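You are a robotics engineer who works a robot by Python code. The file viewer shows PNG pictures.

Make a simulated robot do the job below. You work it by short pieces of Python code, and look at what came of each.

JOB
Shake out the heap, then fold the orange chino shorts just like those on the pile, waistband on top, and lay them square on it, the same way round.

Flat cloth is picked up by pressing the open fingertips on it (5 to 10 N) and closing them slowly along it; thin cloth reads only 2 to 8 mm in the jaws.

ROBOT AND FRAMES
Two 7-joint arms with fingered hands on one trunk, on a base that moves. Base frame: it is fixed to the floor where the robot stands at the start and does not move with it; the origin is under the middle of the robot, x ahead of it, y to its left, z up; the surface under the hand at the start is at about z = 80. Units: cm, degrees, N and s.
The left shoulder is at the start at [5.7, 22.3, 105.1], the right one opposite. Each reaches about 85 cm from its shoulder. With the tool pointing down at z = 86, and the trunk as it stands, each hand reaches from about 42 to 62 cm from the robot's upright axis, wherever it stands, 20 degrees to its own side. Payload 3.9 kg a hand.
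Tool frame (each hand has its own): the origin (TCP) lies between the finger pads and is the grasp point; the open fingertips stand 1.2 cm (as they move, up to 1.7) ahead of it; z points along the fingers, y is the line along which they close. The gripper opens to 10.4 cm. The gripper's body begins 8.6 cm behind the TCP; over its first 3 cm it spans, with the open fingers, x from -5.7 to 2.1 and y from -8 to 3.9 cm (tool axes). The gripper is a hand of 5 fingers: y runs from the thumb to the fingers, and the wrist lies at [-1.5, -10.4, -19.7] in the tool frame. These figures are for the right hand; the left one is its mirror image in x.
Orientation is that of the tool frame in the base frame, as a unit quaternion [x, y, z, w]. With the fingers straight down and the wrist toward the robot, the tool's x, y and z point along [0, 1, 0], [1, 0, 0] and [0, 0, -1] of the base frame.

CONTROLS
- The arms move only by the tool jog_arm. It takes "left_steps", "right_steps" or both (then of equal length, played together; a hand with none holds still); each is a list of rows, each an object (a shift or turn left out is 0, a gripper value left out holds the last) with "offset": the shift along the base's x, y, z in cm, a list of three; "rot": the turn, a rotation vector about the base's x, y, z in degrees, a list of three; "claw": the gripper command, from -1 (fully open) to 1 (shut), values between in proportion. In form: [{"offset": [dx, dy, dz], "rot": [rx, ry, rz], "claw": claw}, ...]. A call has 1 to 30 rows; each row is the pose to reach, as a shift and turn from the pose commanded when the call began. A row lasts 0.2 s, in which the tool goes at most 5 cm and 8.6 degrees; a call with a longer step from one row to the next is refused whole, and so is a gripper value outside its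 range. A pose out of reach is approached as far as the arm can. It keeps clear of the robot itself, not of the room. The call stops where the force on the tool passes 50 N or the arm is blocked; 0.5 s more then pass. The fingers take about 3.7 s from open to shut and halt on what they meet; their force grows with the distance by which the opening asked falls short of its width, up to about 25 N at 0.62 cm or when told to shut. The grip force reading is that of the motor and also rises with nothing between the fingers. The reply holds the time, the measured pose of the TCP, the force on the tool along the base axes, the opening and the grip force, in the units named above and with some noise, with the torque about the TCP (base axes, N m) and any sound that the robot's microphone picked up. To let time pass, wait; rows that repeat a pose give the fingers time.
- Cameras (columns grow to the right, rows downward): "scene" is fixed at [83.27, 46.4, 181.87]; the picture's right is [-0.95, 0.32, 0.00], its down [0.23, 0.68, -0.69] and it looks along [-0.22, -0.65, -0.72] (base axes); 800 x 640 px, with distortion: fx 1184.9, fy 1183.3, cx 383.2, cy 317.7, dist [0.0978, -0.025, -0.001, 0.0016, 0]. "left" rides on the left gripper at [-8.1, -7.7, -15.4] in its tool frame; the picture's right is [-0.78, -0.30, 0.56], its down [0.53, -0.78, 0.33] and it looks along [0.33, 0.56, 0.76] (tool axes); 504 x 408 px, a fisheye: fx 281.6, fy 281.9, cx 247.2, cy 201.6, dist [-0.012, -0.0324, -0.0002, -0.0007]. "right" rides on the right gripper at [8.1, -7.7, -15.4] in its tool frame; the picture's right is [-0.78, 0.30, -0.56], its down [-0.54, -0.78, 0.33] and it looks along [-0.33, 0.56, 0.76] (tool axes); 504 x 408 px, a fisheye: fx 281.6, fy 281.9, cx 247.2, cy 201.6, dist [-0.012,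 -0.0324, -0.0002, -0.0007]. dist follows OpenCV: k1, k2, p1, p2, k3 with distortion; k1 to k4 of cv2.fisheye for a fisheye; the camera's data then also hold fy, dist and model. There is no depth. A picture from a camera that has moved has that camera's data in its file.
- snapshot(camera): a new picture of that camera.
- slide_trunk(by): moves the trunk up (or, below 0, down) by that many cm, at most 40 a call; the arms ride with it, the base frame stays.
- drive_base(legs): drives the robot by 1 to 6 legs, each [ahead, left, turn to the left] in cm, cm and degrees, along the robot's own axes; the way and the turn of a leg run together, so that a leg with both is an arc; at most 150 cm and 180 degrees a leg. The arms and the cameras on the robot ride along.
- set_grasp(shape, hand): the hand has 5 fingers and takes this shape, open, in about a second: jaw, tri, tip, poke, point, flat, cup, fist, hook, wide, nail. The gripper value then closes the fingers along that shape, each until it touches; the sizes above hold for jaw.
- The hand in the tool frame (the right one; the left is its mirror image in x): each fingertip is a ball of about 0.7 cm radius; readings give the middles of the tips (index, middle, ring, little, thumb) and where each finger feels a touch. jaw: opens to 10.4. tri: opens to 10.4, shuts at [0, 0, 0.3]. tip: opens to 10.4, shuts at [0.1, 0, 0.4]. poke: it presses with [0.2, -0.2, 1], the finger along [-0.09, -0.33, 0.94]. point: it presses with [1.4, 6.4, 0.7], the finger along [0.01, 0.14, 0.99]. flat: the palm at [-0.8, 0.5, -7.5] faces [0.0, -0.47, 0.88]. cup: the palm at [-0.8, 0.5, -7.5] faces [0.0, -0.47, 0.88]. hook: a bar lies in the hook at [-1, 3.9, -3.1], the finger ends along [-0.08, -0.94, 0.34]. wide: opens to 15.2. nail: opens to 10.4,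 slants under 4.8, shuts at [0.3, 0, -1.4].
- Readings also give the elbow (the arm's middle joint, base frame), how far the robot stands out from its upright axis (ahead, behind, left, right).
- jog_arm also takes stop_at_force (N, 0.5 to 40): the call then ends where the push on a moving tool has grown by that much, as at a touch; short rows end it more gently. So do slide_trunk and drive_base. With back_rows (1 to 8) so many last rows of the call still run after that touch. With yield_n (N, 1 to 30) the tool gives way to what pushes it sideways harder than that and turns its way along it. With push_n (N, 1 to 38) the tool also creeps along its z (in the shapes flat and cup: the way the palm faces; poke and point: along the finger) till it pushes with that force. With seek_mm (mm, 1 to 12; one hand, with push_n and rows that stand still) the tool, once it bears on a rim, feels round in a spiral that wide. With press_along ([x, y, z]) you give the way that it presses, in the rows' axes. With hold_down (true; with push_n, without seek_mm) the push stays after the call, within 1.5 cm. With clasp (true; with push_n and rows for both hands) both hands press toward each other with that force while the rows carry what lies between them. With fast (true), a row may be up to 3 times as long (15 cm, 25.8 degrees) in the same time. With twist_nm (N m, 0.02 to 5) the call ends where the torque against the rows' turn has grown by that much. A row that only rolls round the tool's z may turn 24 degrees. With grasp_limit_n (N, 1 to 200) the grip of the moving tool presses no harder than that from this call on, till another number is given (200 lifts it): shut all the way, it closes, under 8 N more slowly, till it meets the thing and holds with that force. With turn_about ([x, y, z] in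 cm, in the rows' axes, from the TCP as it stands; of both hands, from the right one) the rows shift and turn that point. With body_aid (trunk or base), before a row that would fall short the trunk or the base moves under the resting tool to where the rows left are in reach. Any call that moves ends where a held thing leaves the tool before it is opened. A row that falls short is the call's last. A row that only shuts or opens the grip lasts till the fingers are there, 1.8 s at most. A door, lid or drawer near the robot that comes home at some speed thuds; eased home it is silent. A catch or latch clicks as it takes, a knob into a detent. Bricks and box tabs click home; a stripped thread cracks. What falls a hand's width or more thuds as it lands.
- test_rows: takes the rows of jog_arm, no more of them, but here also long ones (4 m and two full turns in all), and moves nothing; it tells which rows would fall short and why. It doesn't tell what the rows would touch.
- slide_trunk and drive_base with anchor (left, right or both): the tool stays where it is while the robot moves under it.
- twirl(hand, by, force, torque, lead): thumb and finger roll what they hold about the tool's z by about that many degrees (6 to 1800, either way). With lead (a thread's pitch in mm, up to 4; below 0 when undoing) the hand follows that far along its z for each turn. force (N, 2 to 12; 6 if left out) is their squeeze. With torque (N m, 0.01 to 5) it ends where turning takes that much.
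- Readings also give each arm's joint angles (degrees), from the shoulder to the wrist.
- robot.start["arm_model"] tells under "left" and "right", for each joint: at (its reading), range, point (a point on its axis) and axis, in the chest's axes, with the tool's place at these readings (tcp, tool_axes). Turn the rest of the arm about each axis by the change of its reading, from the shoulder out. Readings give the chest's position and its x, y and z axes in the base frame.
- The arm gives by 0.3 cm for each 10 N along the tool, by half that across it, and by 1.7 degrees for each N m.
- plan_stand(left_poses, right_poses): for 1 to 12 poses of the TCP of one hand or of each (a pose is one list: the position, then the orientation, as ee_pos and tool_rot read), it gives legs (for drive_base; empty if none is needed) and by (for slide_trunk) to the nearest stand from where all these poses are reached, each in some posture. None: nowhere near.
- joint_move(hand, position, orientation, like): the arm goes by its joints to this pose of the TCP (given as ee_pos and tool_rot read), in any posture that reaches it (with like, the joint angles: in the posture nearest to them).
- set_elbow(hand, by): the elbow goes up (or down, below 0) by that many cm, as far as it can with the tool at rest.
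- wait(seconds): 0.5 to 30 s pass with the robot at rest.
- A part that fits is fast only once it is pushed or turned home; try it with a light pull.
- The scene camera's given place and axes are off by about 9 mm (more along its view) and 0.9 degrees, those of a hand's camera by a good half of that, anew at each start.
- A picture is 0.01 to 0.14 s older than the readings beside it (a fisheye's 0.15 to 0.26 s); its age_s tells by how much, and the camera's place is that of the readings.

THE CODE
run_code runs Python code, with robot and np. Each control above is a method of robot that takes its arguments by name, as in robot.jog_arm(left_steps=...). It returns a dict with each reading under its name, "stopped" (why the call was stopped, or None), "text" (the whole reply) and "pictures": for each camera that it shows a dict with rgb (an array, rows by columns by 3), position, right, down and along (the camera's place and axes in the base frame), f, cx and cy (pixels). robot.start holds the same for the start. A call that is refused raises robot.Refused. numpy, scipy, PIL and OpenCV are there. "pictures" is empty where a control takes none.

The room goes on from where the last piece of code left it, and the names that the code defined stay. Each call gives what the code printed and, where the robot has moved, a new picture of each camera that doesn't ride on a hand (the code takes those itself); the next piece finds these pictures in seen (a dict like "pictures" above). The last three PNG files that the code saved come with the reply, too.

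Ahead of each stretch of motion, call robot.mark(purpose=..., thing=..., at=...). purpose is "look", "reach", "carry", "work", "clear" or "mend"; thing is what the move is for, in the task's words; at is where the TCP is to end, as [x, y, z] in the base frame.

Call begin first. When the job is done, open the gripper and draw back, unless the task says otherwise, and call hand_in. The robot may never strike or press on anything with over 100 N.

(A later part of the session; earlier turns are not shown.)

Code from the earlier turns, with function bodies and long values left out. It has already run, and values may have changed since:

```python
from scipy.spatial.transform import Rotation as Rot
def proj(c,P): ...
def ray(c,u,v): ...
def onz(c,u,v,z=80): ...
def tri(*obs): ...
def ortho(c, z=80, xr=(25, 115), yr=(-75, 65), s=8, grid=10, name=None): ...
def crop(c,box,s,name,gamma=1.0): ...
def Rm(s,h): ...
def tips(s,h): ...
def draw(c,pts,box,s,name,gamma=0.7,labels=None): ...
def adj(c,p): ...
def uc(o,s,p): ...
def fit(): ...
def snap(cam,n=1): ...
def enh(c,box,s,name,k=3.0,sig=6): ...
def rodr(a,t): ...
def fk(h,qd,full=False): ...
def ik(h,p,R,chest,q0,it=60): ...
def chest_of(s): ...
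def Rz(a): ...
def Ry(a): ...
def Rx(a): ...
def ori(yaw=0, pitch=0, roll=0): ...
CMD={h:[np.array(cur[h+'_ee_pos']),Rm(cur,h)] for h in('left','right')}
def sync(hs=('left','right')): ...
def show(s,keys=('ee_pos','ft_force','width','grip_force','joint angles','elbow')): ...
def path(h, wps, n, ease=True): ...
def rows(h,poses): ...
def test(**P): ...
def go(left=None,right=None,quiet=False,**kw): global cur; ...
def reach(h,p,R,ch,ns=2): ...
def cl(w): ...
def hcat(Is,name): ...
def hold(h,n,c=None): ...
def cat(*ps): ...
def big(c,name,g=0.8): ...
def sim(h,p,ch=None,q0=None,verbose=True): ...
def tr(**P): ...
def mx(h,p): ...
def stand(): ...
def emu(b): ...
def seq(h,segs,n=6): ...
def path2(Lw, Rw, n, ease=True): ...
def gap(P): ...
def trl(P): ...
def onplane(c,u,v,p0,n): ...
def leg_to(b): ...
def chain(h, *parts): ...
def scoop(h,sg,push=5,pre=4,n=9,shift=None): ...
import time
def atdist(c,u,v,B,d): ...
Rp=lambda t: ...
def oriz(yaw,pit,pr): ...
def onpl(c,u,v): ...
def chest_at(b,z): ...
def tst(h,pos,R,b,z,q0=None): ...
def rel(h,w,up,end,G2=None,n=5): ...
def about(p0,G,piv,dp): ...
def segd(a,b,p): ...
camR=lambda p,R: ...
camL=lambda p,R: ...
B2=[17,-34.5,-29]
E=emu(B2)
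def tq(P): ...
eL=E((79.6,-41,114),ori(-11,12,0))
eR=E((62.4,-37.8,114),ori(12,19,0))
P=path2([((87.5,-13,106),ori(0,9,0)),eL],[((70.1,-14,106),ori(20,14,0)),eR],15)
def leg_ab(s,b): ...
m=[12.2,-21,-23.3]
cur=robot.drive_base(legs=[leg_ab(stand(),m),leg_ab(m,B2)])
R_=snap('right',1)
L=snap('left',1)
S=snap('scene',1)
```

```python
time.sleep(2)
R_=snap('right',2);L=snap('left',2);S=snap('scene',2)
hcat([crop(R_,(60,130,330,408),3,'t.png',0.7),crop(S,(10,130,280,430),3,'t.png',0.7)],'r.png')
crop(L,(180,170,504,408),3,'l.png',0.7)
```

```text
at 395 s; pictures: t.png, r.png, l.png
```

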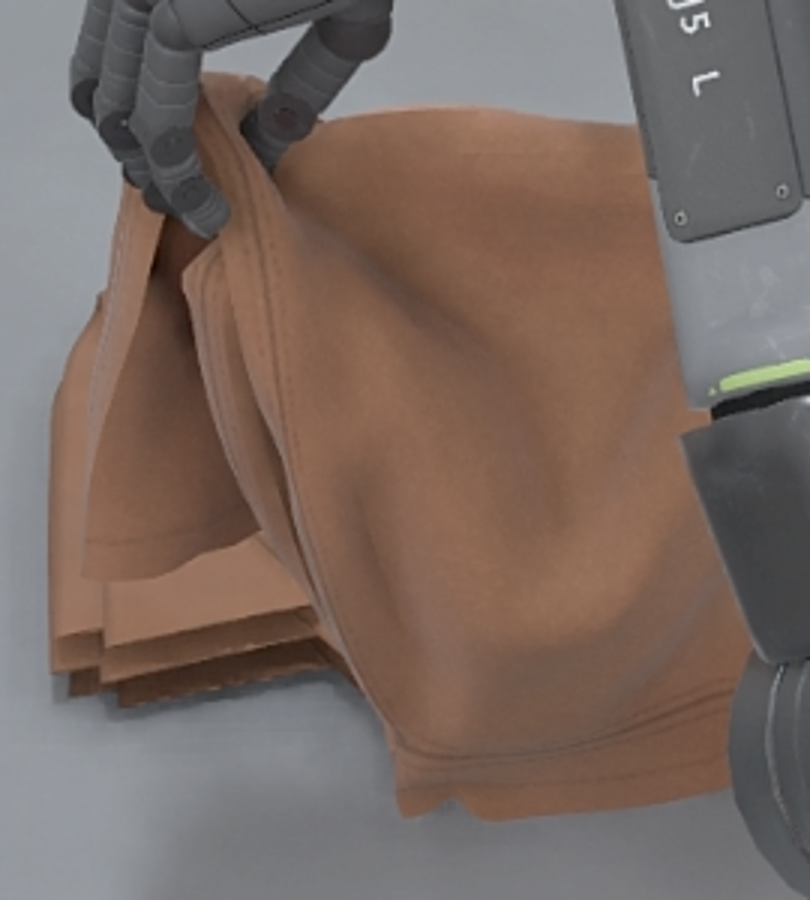

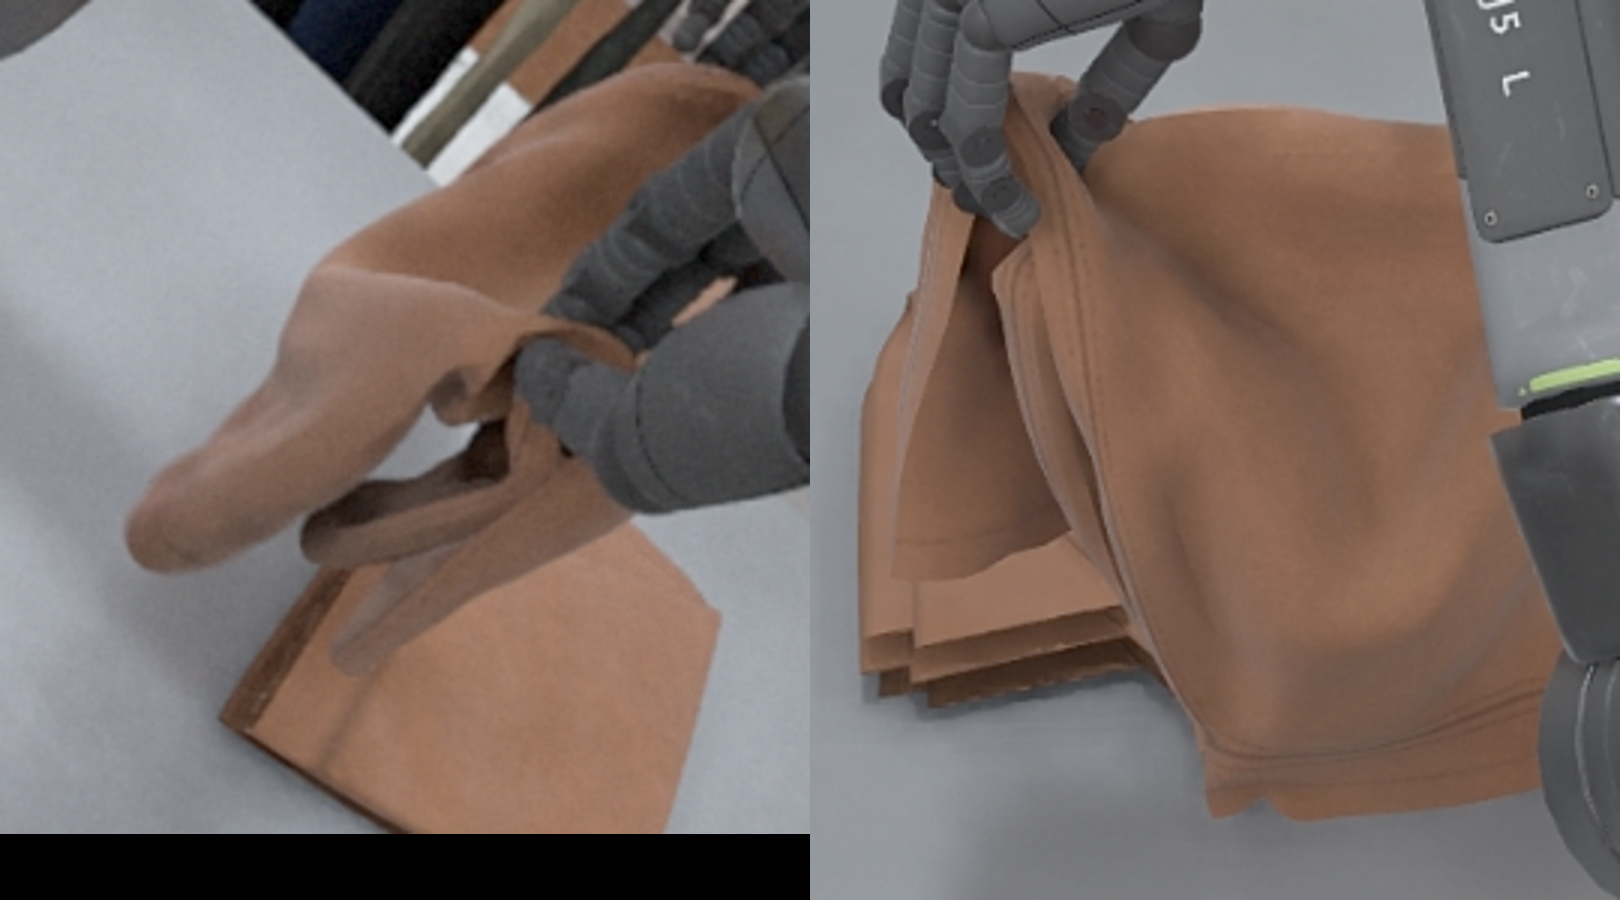

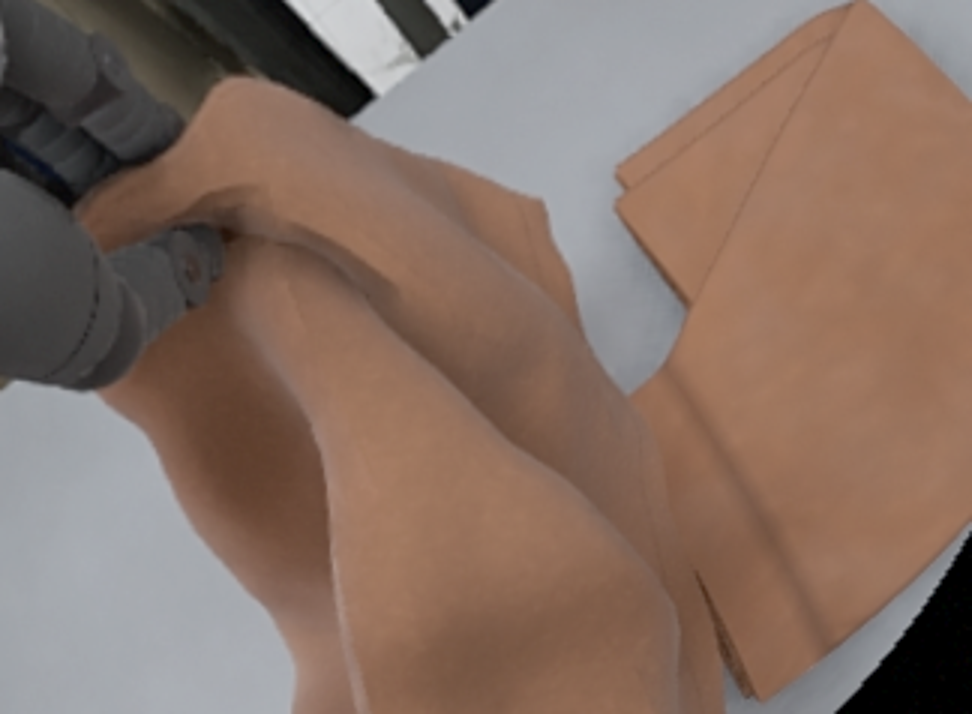

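```python
pl,pr=np.array(cur['left_ee_pos']),np.array(cur['right_ee_pos'])
def far(c,u,v,B,d):
    w=ray(c,u,v);o=c['position']-B;b=o@w;D=b*b-(o@o-d*d);return (c['position']+(-b+np.sqrt(max(D,0)))*w).round(1)
rp=lambda u,v:(60+u/3,130+v/3);sp=lambda u,v:(10+u/3,130+v/3)
print('waist near',[far(R_,*rp(140,550),pr,d) for d in(23,24.5)])
print('inner hem lower',[far(R_,*rp(315,545),pr,d) for d in(20,21.5)])
print('inner hem upper',[far(R_,*rp(345,665),pr,d) for d in(21,22.5)])
print('waist far',[far(S,*sp(405,815),pl,d) for d in(26,27.5)],[far(S,*sp(490,820),pl,d) for d in(26,27.5)])
print('waist mid',[onz(S,*sp(730,788),z).round(1) for z in(88,89.5)])
print('hem far',[far(S,*sp(85,577),pl,d) for d in(18.5,20)],tri((S,*sp(85,577)),(L,180+541/3,170+202/3)))
print('pile near',onz(R_,*rp(248,732),83.7).round(1),'pile far fold',onz(L,180+855/3,170+2/3,83.7).round(1),onz(L,180+762/3,170+700/3,83.7).round(1))
```

```text
waist near [array([ 61.4, -33.8,  90.9]), array([ 62. , -33.9,  89.4])]
inner hem lower [array([ 65.7, -39.6,  93.9]), array([ 66.4, -39.9,  92.5])]
inner hem upper [array([ 61.9, -43.4,  93.2]), array([ 62.5, -43.9,  91.8])]
waist far [array([ 79. , -36.2,  88.4]), array([ 78.9, -37.8,  86.7])] [array([ 76.4, -34.6,  89. ]), array([ 76.2, -36.2,  87.1])]
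waist mid [array([ 68.1, -34.2,  88. ]), array([ 68.4, -32.9,  89.5])]
hem far [array([ 87.2, -42.1,  97.2]), array([ 87.3, -43.7,  95.7])] (array([ 87.46, -49.02,  90.44]), [0.1, 0.1])
pile near [ 59.2 -43.7  83.7] pile far fold [ 85.2 -71.7  83.7] [ 59.4 -43.4  83.7]
at 395 s; pictures: none, as the robot has not moved
```

```python
P=path2([((79.0,-45,105.8),ori(-11,8,0)),((78.8,-53.7,102.8),ori(-10,6,0)),((78.5,-62.7,96),ori(-9,3,0)),((78.3,-68.7,88.8),ori(-8,0,0))],
        [((61.8,-41.6,105.3),ori(12,16,0)),((61.6,-50.3,102.3),ori(12,14,0)),((61.3,-59.3,95.5),ori(11,11,0)),((61.1,-65.3,88.5),ori(10,8,0))],26)
print(tq(P),gap(P).round(1),mx('left',P['left']));sim('left',P['left']);sim('right',P['right'])
if tq(P)=='OK':
    robot.mark(purpose='carry',thing='orange chino shorts, onto the pile',at=[61.1,-68.4,86])
    go(**P)
    R_=snap('right',2);L=snap('left',2);S=snap('scene',2)
    hcat([crop(L,(0,0,504,408),2,'t.png',0.7).resize((900,728)),crop(R_,(0,0,504,408),2,'t.png',0.7).resize((900,728))],'r.png')
    crop(S,(0,120,400,440),4,'s.png',0.7)
```

```text
OK [17.5 17.5 17.5 17.5 17.5 17.5 17.5 17.5 17.5 17.5 17.5 17.5 17.5 17.5 17.5 17.5 17.5 17.5 17.5 17.5 17.5 17.5 17.5 17.5 17.5 17.5] (np.float64(2.1189523130648), np.float64(0.6626230675726095))
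   left [119.   0. -79.  56.  56. -95.  72.] err 0.0 elbow [ 64. -37. 101.] wrist [ 68. -66. 109.]
   right [ 124.   43.  -86.  116. -100.   61. -140.] err 0.0 elbow [ 26. -89. 102.] wrist [ 48. -69. 107.]
stopped: None t 401.3
left {'ee_pos': [78.3, -68.8, 88.74], 'ft_force': [-0.1, 0.7, -0.4], 'width': 0.68, 'grip_force': 25.0, 'joint angles': [122.8, 1.6, -87.5, 57.0, 64.3, -90.7, 74.0], 'elbow': [63.7, -36.1, 103.0]}
right {'ee_pos': [61.11, -65.37, 88.43], 'ft_force': [0.3, -0.1, 0.7], 'width': 0.41, 'grip_force': 25.0, 'joint angles': [124.6, 42.9, -86.2, 115.9, -101.0, 61.8, -139.1], 'elbow': [25.8, -88.7, 102.0]}
[16.68, -34.4, -29.2] [22.54, -37.59, 95.98] [-8.8, 30.3]
at 401 s; pictures: scene, t.png, r.png, s.png
```

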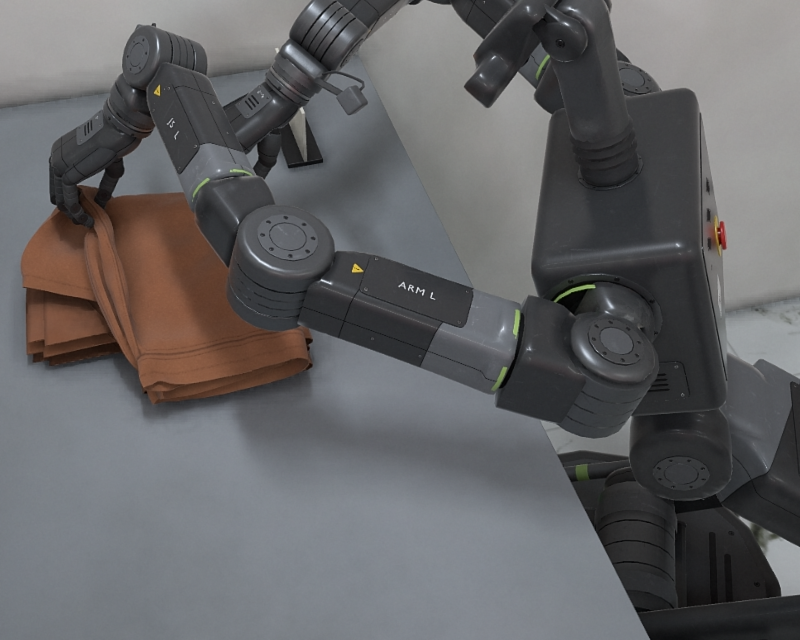

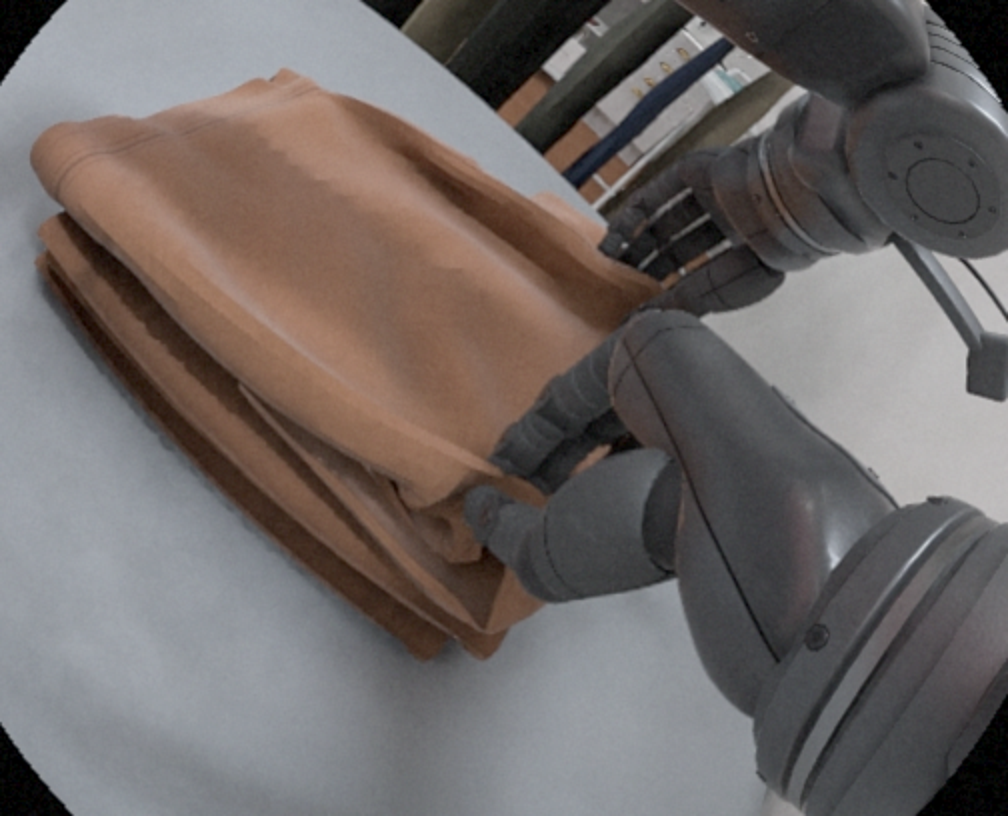

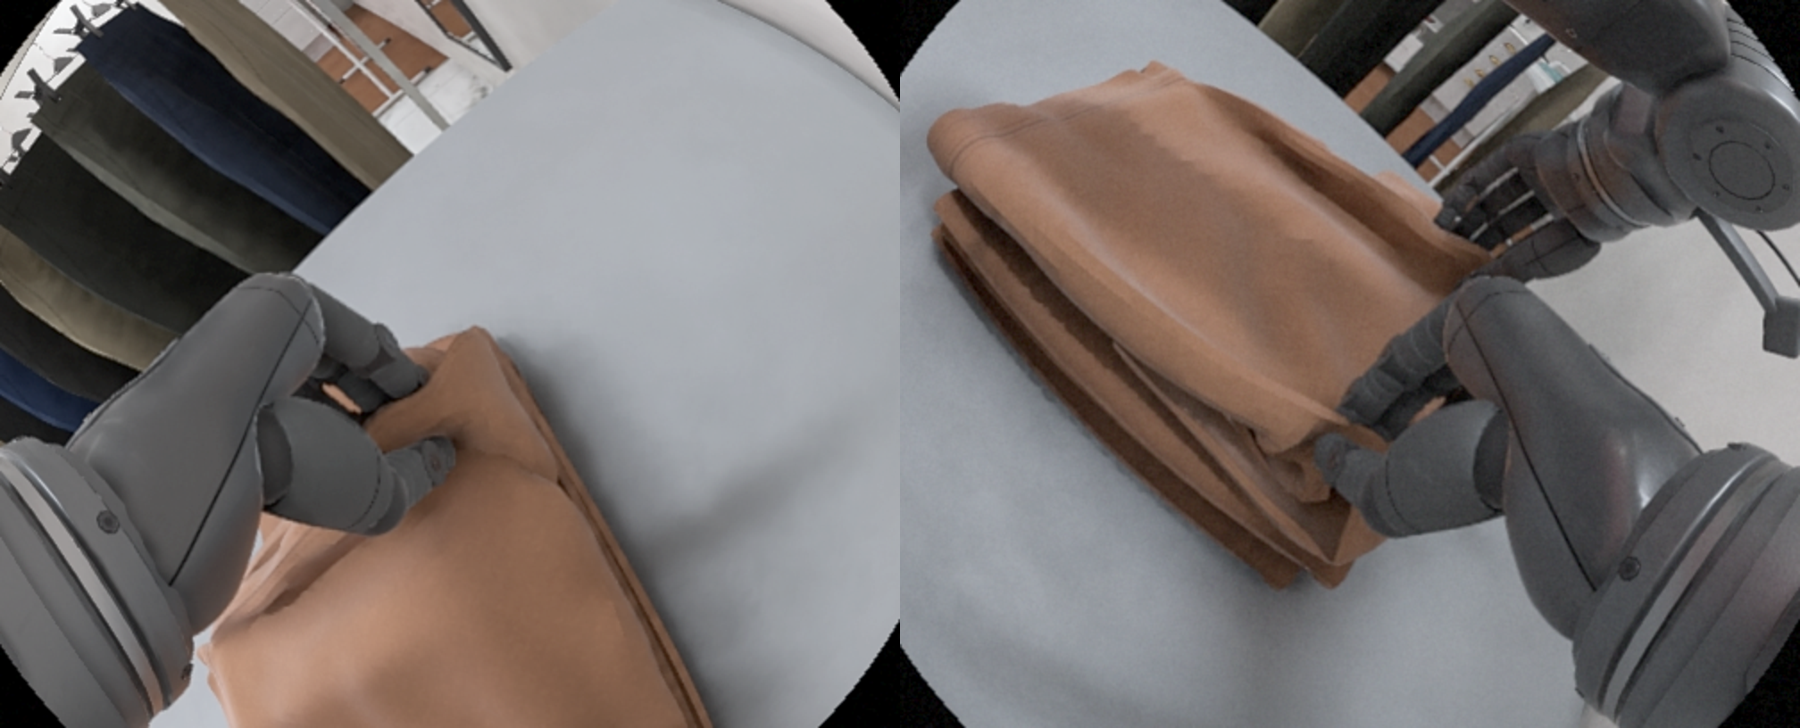

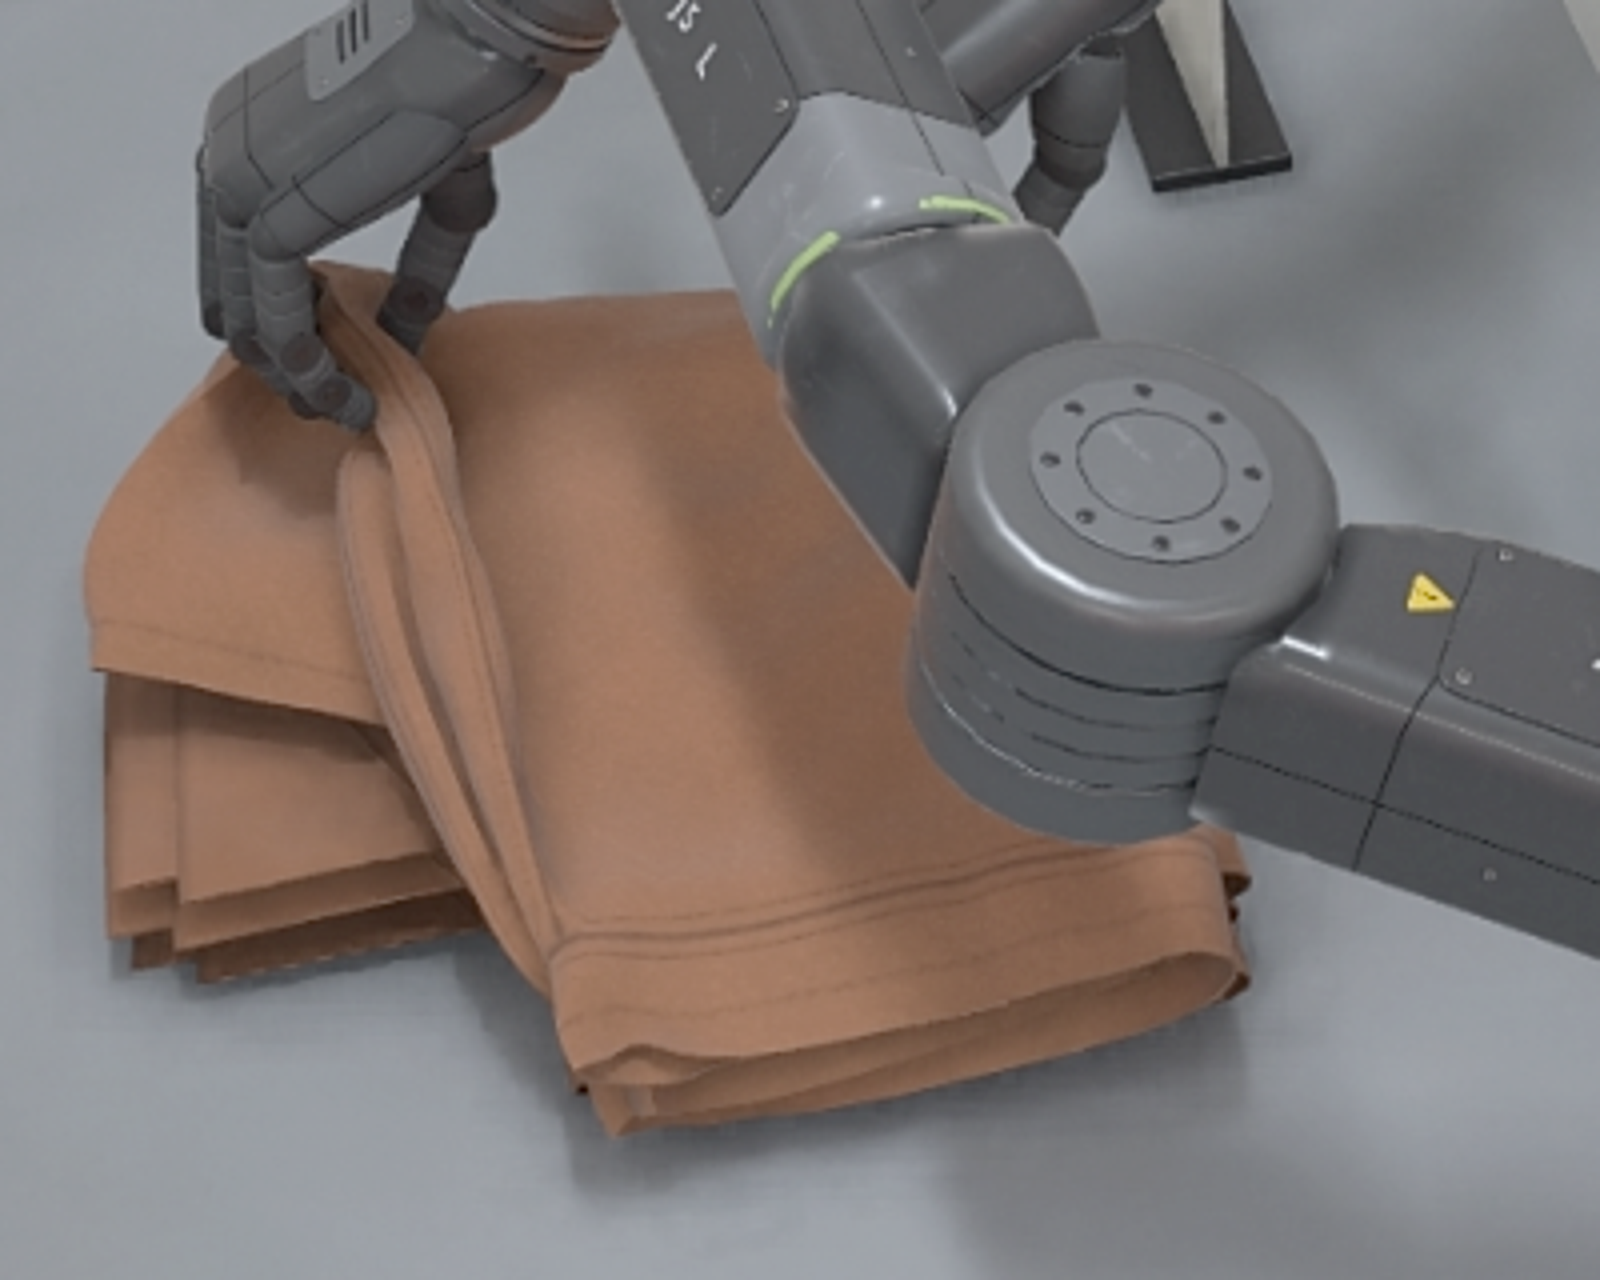

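```python
sp=lambda u,v:(u/4,120+v/4)
print('waist far',tri((S,*sp(578,1072)),(R_,143.5,35)),' near',tri((S,*sp(1215,953)),(R_,22,66)))
for z in(84,85,86): print(z,[onz(S,*sp(u,v),z).round(1) for u,v in[(578,1072),(620,1135),(900,1022),(900,1085),(1215,953),(1232,995)]])
print('fold near',[onz(R_,244,315,z).round(1) for z in(84.5,85.5,86.5)],'pile',onz(R_,244,329,83.2).round(1),onz(R_,20,117,83.5).round(1))
hcat([ortho(L,85,(52,94),(-80,-36),15,5),ortho(R_,85,(52,94),(-80,-36),15,5)],'o.png')
crop(R_,(90,170,300,340),6,'r.png',0.65)
```

```text
waist far (array([ 78.7 , -41.61,  84.85]), [0.27, 0.27])  near (array([ 61.42, -39.48,  85.53]), [0.24, 0.24])
84 [array([ 78.5, -42.1,  84. ]), array([ 77.9, -39.5,  84. ]), array([ 69.8, -41. ,  84. ]), array([ 70.4, -38.8,  84. ]), array([ 60.9, -40.7,  84. ]), array([ 60.9, -39. ,  84. ])]
85 [array([ 78.5, -41.2,  85. ]), array([ 77.9, -38.6,  85. ]), array([ 69.9, -40.2,  85. ]), array([ 70.5, -37.9,  85. ]), array([ 61.1, -39.8,  85. ]), array([ 61.1, -38.2,  85. ])]
86 [array([ 78.6, -40.3,  86. ]), array([ 78. , -37.8,  86. ]), array([ 70.1, -39.3,  86. ]), array([ 70.6, -37.1,  86. ]), array([ 61.3, -38.9,  86. ]), array([ 61.3, -37.3,  86. ])]
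fold near [array([ 59.2, -69.5,  84.5]), array([ 58.7, -68.9,  85.5]), array([ 58.2, -68.3,  86.5])] pile [ 58.8 -70.8  83.2] [ 59.3 -43.8  83.5]
at 401 s; pictures: o.png, r.png
```

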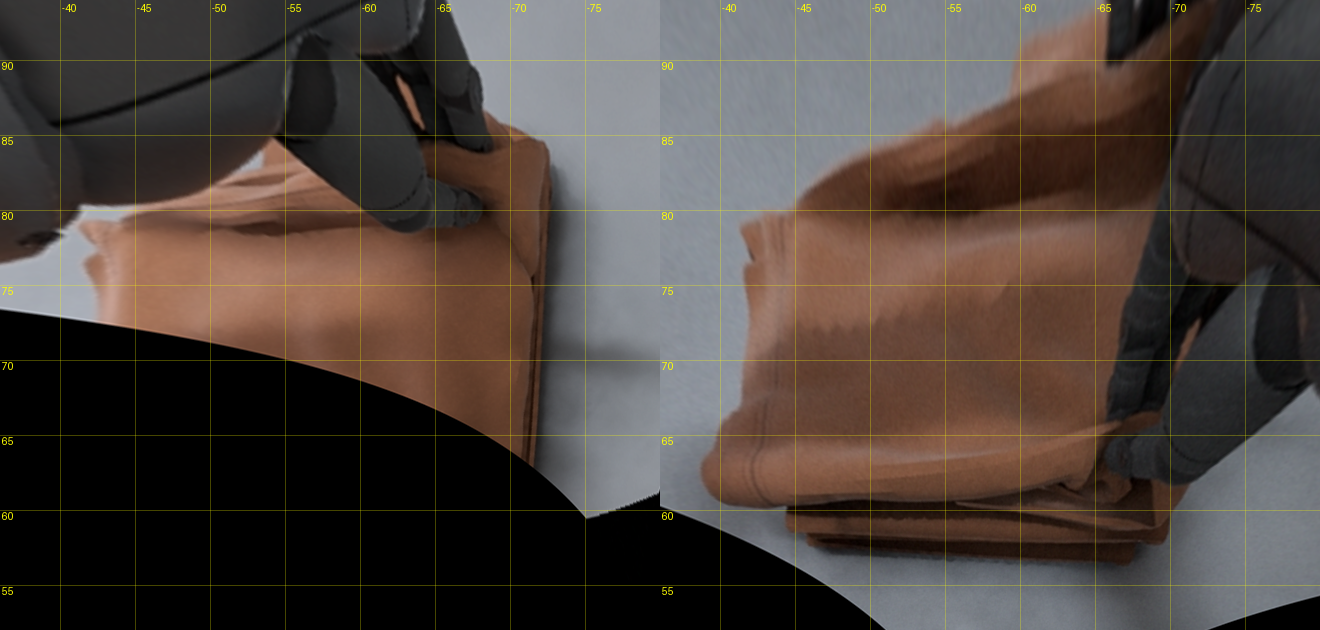

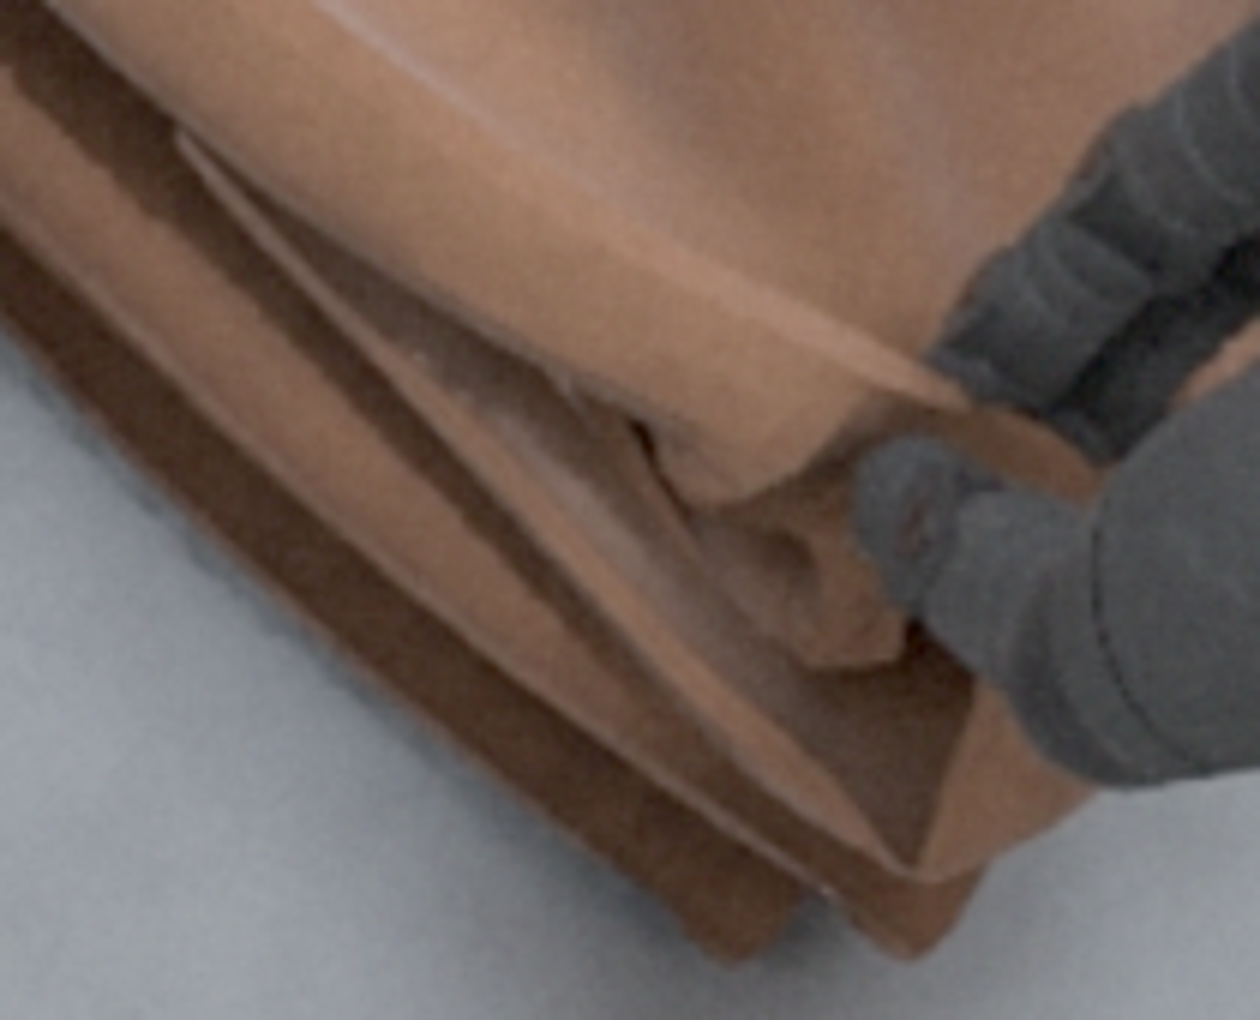

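```python
P=path2([((78.4,-70.2,87.0),ori(-8,-2,0)),((78.4,-71.7,86.3),ori(-8,-5,0))],
        [((60.8,-67.0,86.8),ori(10,9,0)),((60.6,-68.5,86.1),ori(9,10,0))],7)
print(tq(P),gap(P).round(1));sim('left',P['left']);sim('right',P['right'])
if tq(P)=='OK':
    go(**P)
    R_=snap('right',2);L=snap('left',2);S=snap('scene',2)
    hcat([crop(L,(0,0,504,408),2,'t.png',0.7).resize((900,728)),crop(R_,(0,0,504,408),2,'t.png',0.7).resize((900,728))],'r.png')
    crop(S,(0,120,400,440),4,'s.png',0.7)
    hcat([ortho(S,85,(52,94),(-80,-36),13,5),ortho(L,85,(52,94),(-80,-36),13,5),ortho(R_,85,(52,94),(-80,-36),13,5)],'o.png')
```

```text
OK [17.6 17.7 17.8 17.9 18.  18.  18.1]
   left [120.  -7. -87.  39.  66. -88.  67.] err 0.0 elbow [ 61. -40. 101.] wrist [ 70. -69. 107.]
   right [ 121.   49.  -88.  118. -104.   57. -142.] err 0.0 elbow [ 23. -90. 100.] wrist [ 47. -72. 104.]
stopped: None t 403.2
left {'ee_pos': [78.39, -71.64, 86.45], 'ft_force': [-0.5, 3.7, 5.1], 'width': 0.68, 'grip_force': 25.0, 'joint angles': [120.1, -7.2, -86.2, 39.4, 65.9, -87.8, 66.2], 'elbow': [61.1, -40.4, 101.5]}
right {'ee_pos': [60.67, -68.25, 86.62], 'ft_force': [1.6, 4.8, 9.8], 'width': 0.36, 'grip_force': 25.1, 'joint angles': [120.9, 48.6, -86.8, 117.4, -104.0, 57.3, -141.9], 'elbow': [23.1, -90.0, 99.9]}
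[16.68, -34.39, -29.2] [22.39, -37.43, 96.02] [-8.8, 30.3]
at 405 s; pictures: scene, r.png, s.png, o.png
```

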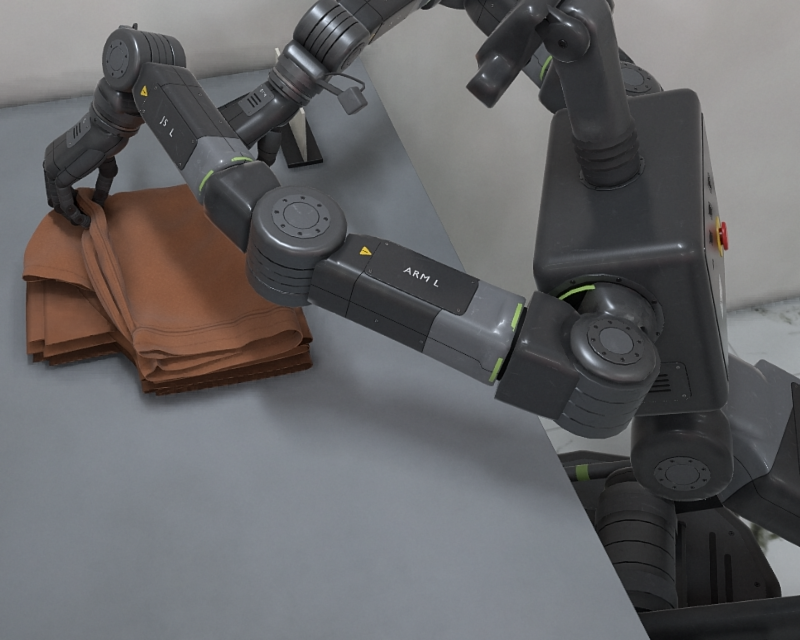

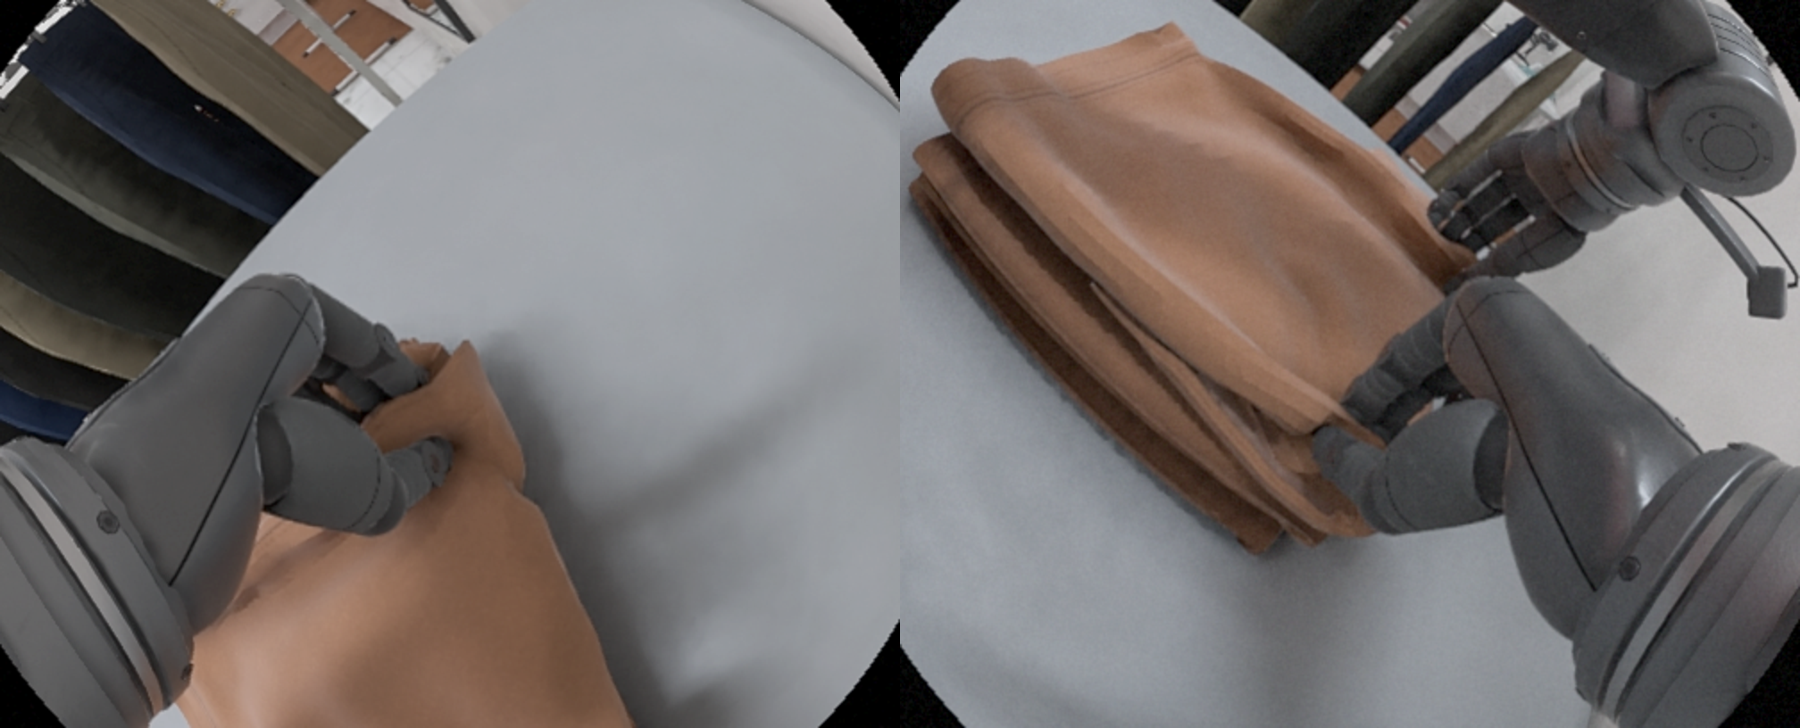

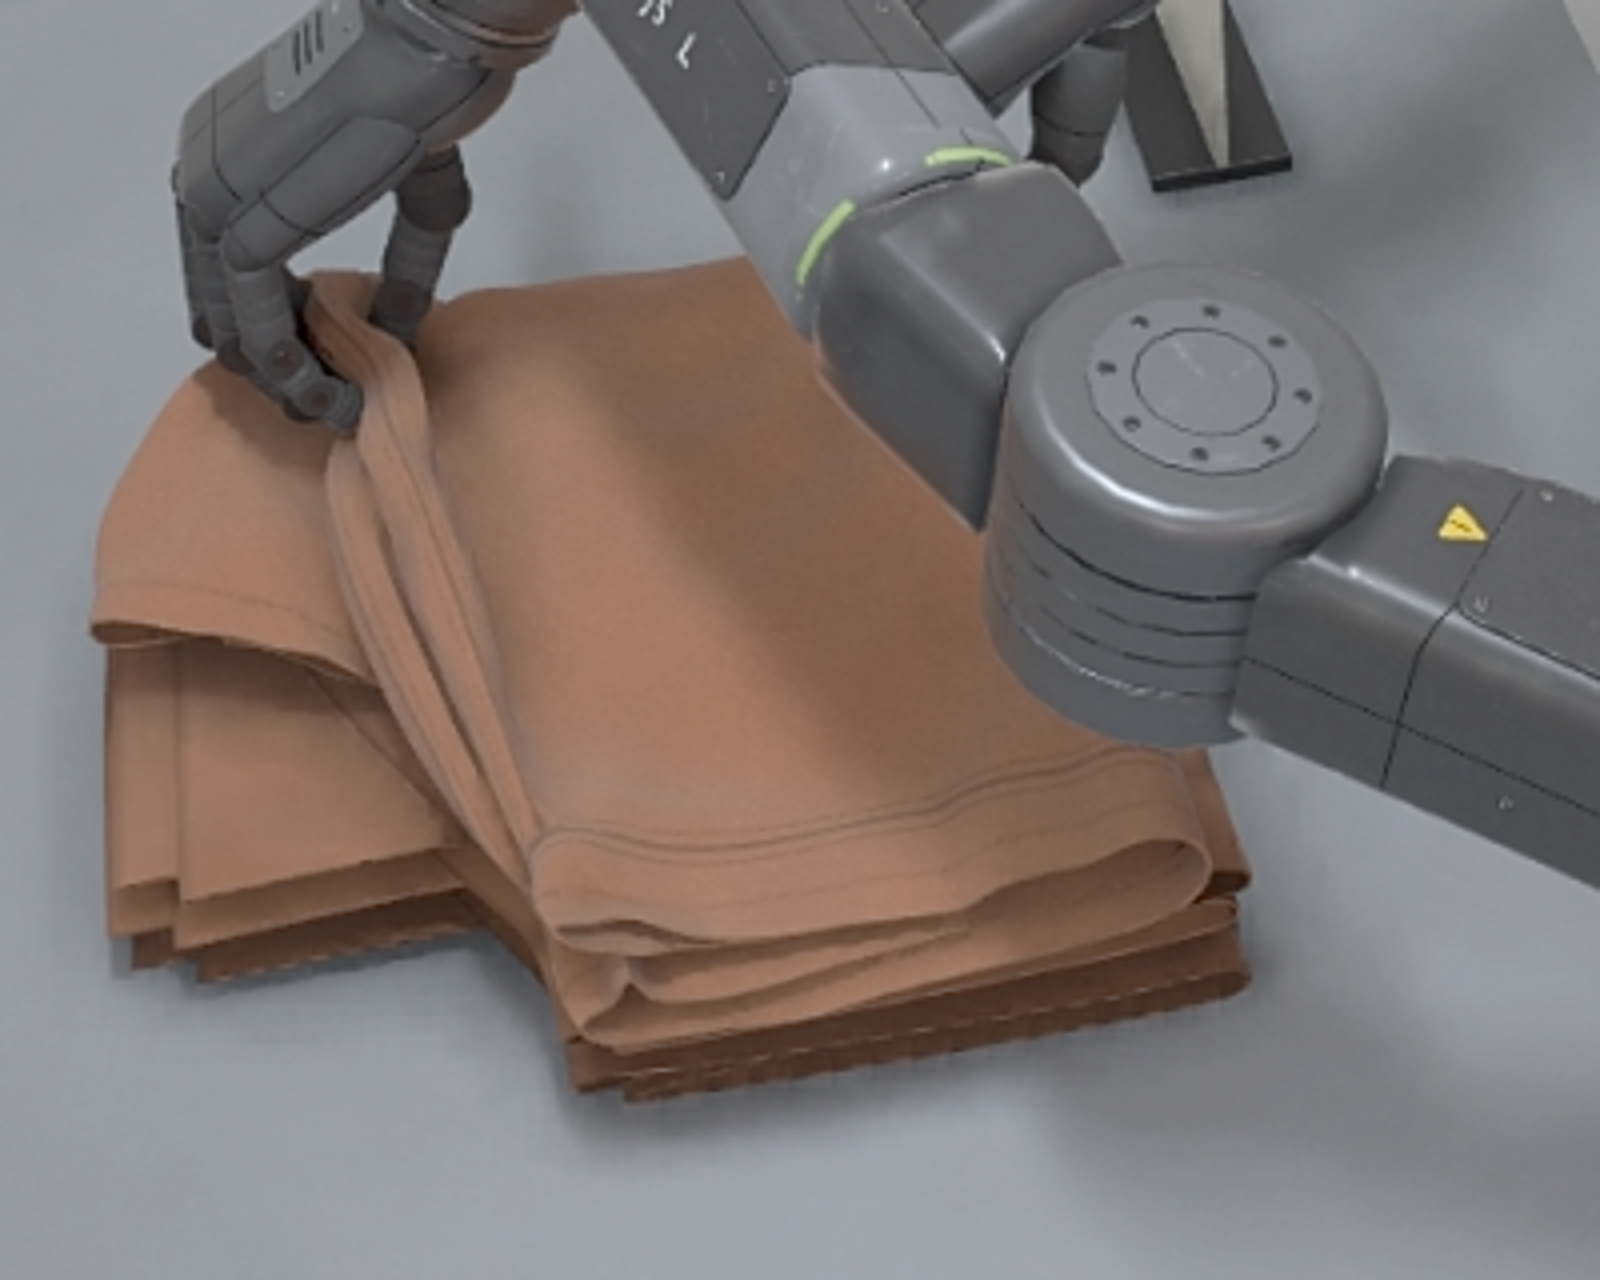

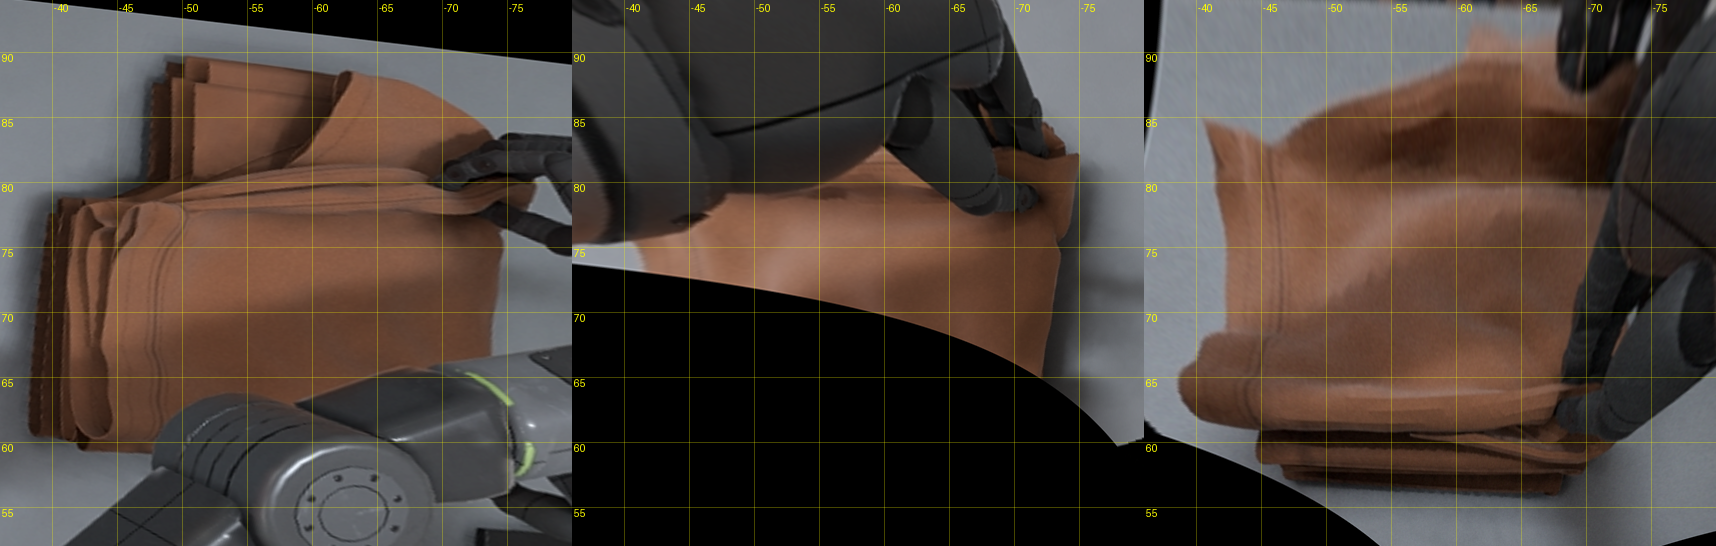

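```python
def opn(h,w,sg,up,Gd,n=8):
    p0,G=CMD[h];d=G[:,1].copy();d[2]=0;d/=np.linalg.norm(d);c=cl(w)
    rv=Rot.from_matrix(Gd@G.T).as_rotvec();r=[(p0+[0,0,up*0.6],G,1.0)]
    for i in range(n+1):
        k=min(1,(i+1)/n);r.append((p0+sg*d*(w/2)*k+[0,0,up*(0.6+0.4*k)],Rot.from_rotvec(rv*k).as_matrix()@G,1+(c-1)*k))
    return r
rl=opn('left',5.0,+1,1.0,ori(-8,0,0));rr=opn('right',4.0,-1,1.1,ori(9,5,0))
pL=chain('left',('rows',rl),('path',[(rl[-1][0]+[0,0.3,5],ori(-8,3,0)),((82,-64,101),ori(-12,8,0))],8))
pR=chain('right',('rows',rr),('path',[(rr[-1][0]+[0,0.3,5],ori(9,7,0)),((57,-62,101),ori(10,12,0))],8))
P={'left':pL,'right':pR};print(tq(P));sim('left',rl);sim('right',rr);sim('right',pR)
if tq(P)=='OK':
    robot.mark(purpose='clear',thing='orange chino shorts',at=[57,-62,101])
    go(**P)
    R_=snap('right',2);L=snap('left',2);S=snap('scene',2)
    hcat([crop(L,(0,0,504,408),2,'t.png',0.7).resize((900,728)),crop(R_,(0,0,504,408),2,'t.png',0.7).resize((900,728))],'r.png')
    crop(S,(0,120,400,440),4,'s.png',0.7)
    hcat([ortho(S,85.5,(52,94),(-80,-36),13,5),ortho(L,85.5,(52,94),(-80,-36),13,5),ortho(R_,85.5,(52,94),(-80,-36),13,5)],'o.png')
```

```text
OK
   left [120.  -9. -88.  34.  63. -84.  64.] err 0.0 elbow [ 60. -41. 102.] wrist [ 71. -69. 107.]
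   right [ 123.   49.  -87.  117.  -97.   63. -145.] err 0.0 elbow [ 23. -90. 101.] wrist [ 47. -72. 106.]
   right [ 138.   42.  -78.  115.  -88.   70. -138.] err 0.0 elbow [ 24. -87. 108.] wrist [ 43. -66. 118.]
stopped: None t 408.7
left {'ee_pos': [81.98, -64.11, 101.04], 'ft_force': [-0.2, -0.1, -0.3], 'width': 4.93, 'grip_force': 0.1, 'joint angles': [133.5, 8.3, -85.1, 57.7, 65.3, -90.8, 62.6], 'elbow': [63.7, -31.8, 108.6]}
right {'ee_pos': [56.97, -62.05, 100.89], 'ft_force': [0.6, -0.6, -0.4], 'width': 3.92, 'grip_force': 0.1, 'joint angles': [138.0, 41.5, -76.9, 114.8, -87.4, 71.3, -137.2], 'elbow': [24.3, -87.3, 107.7]}
[16.68, -34.4, -29.2] [22.6, -37.61, 95.82] [-8.8, 30.3]
at 409 s; pictures: scene, r.png, s.png, o.png
```

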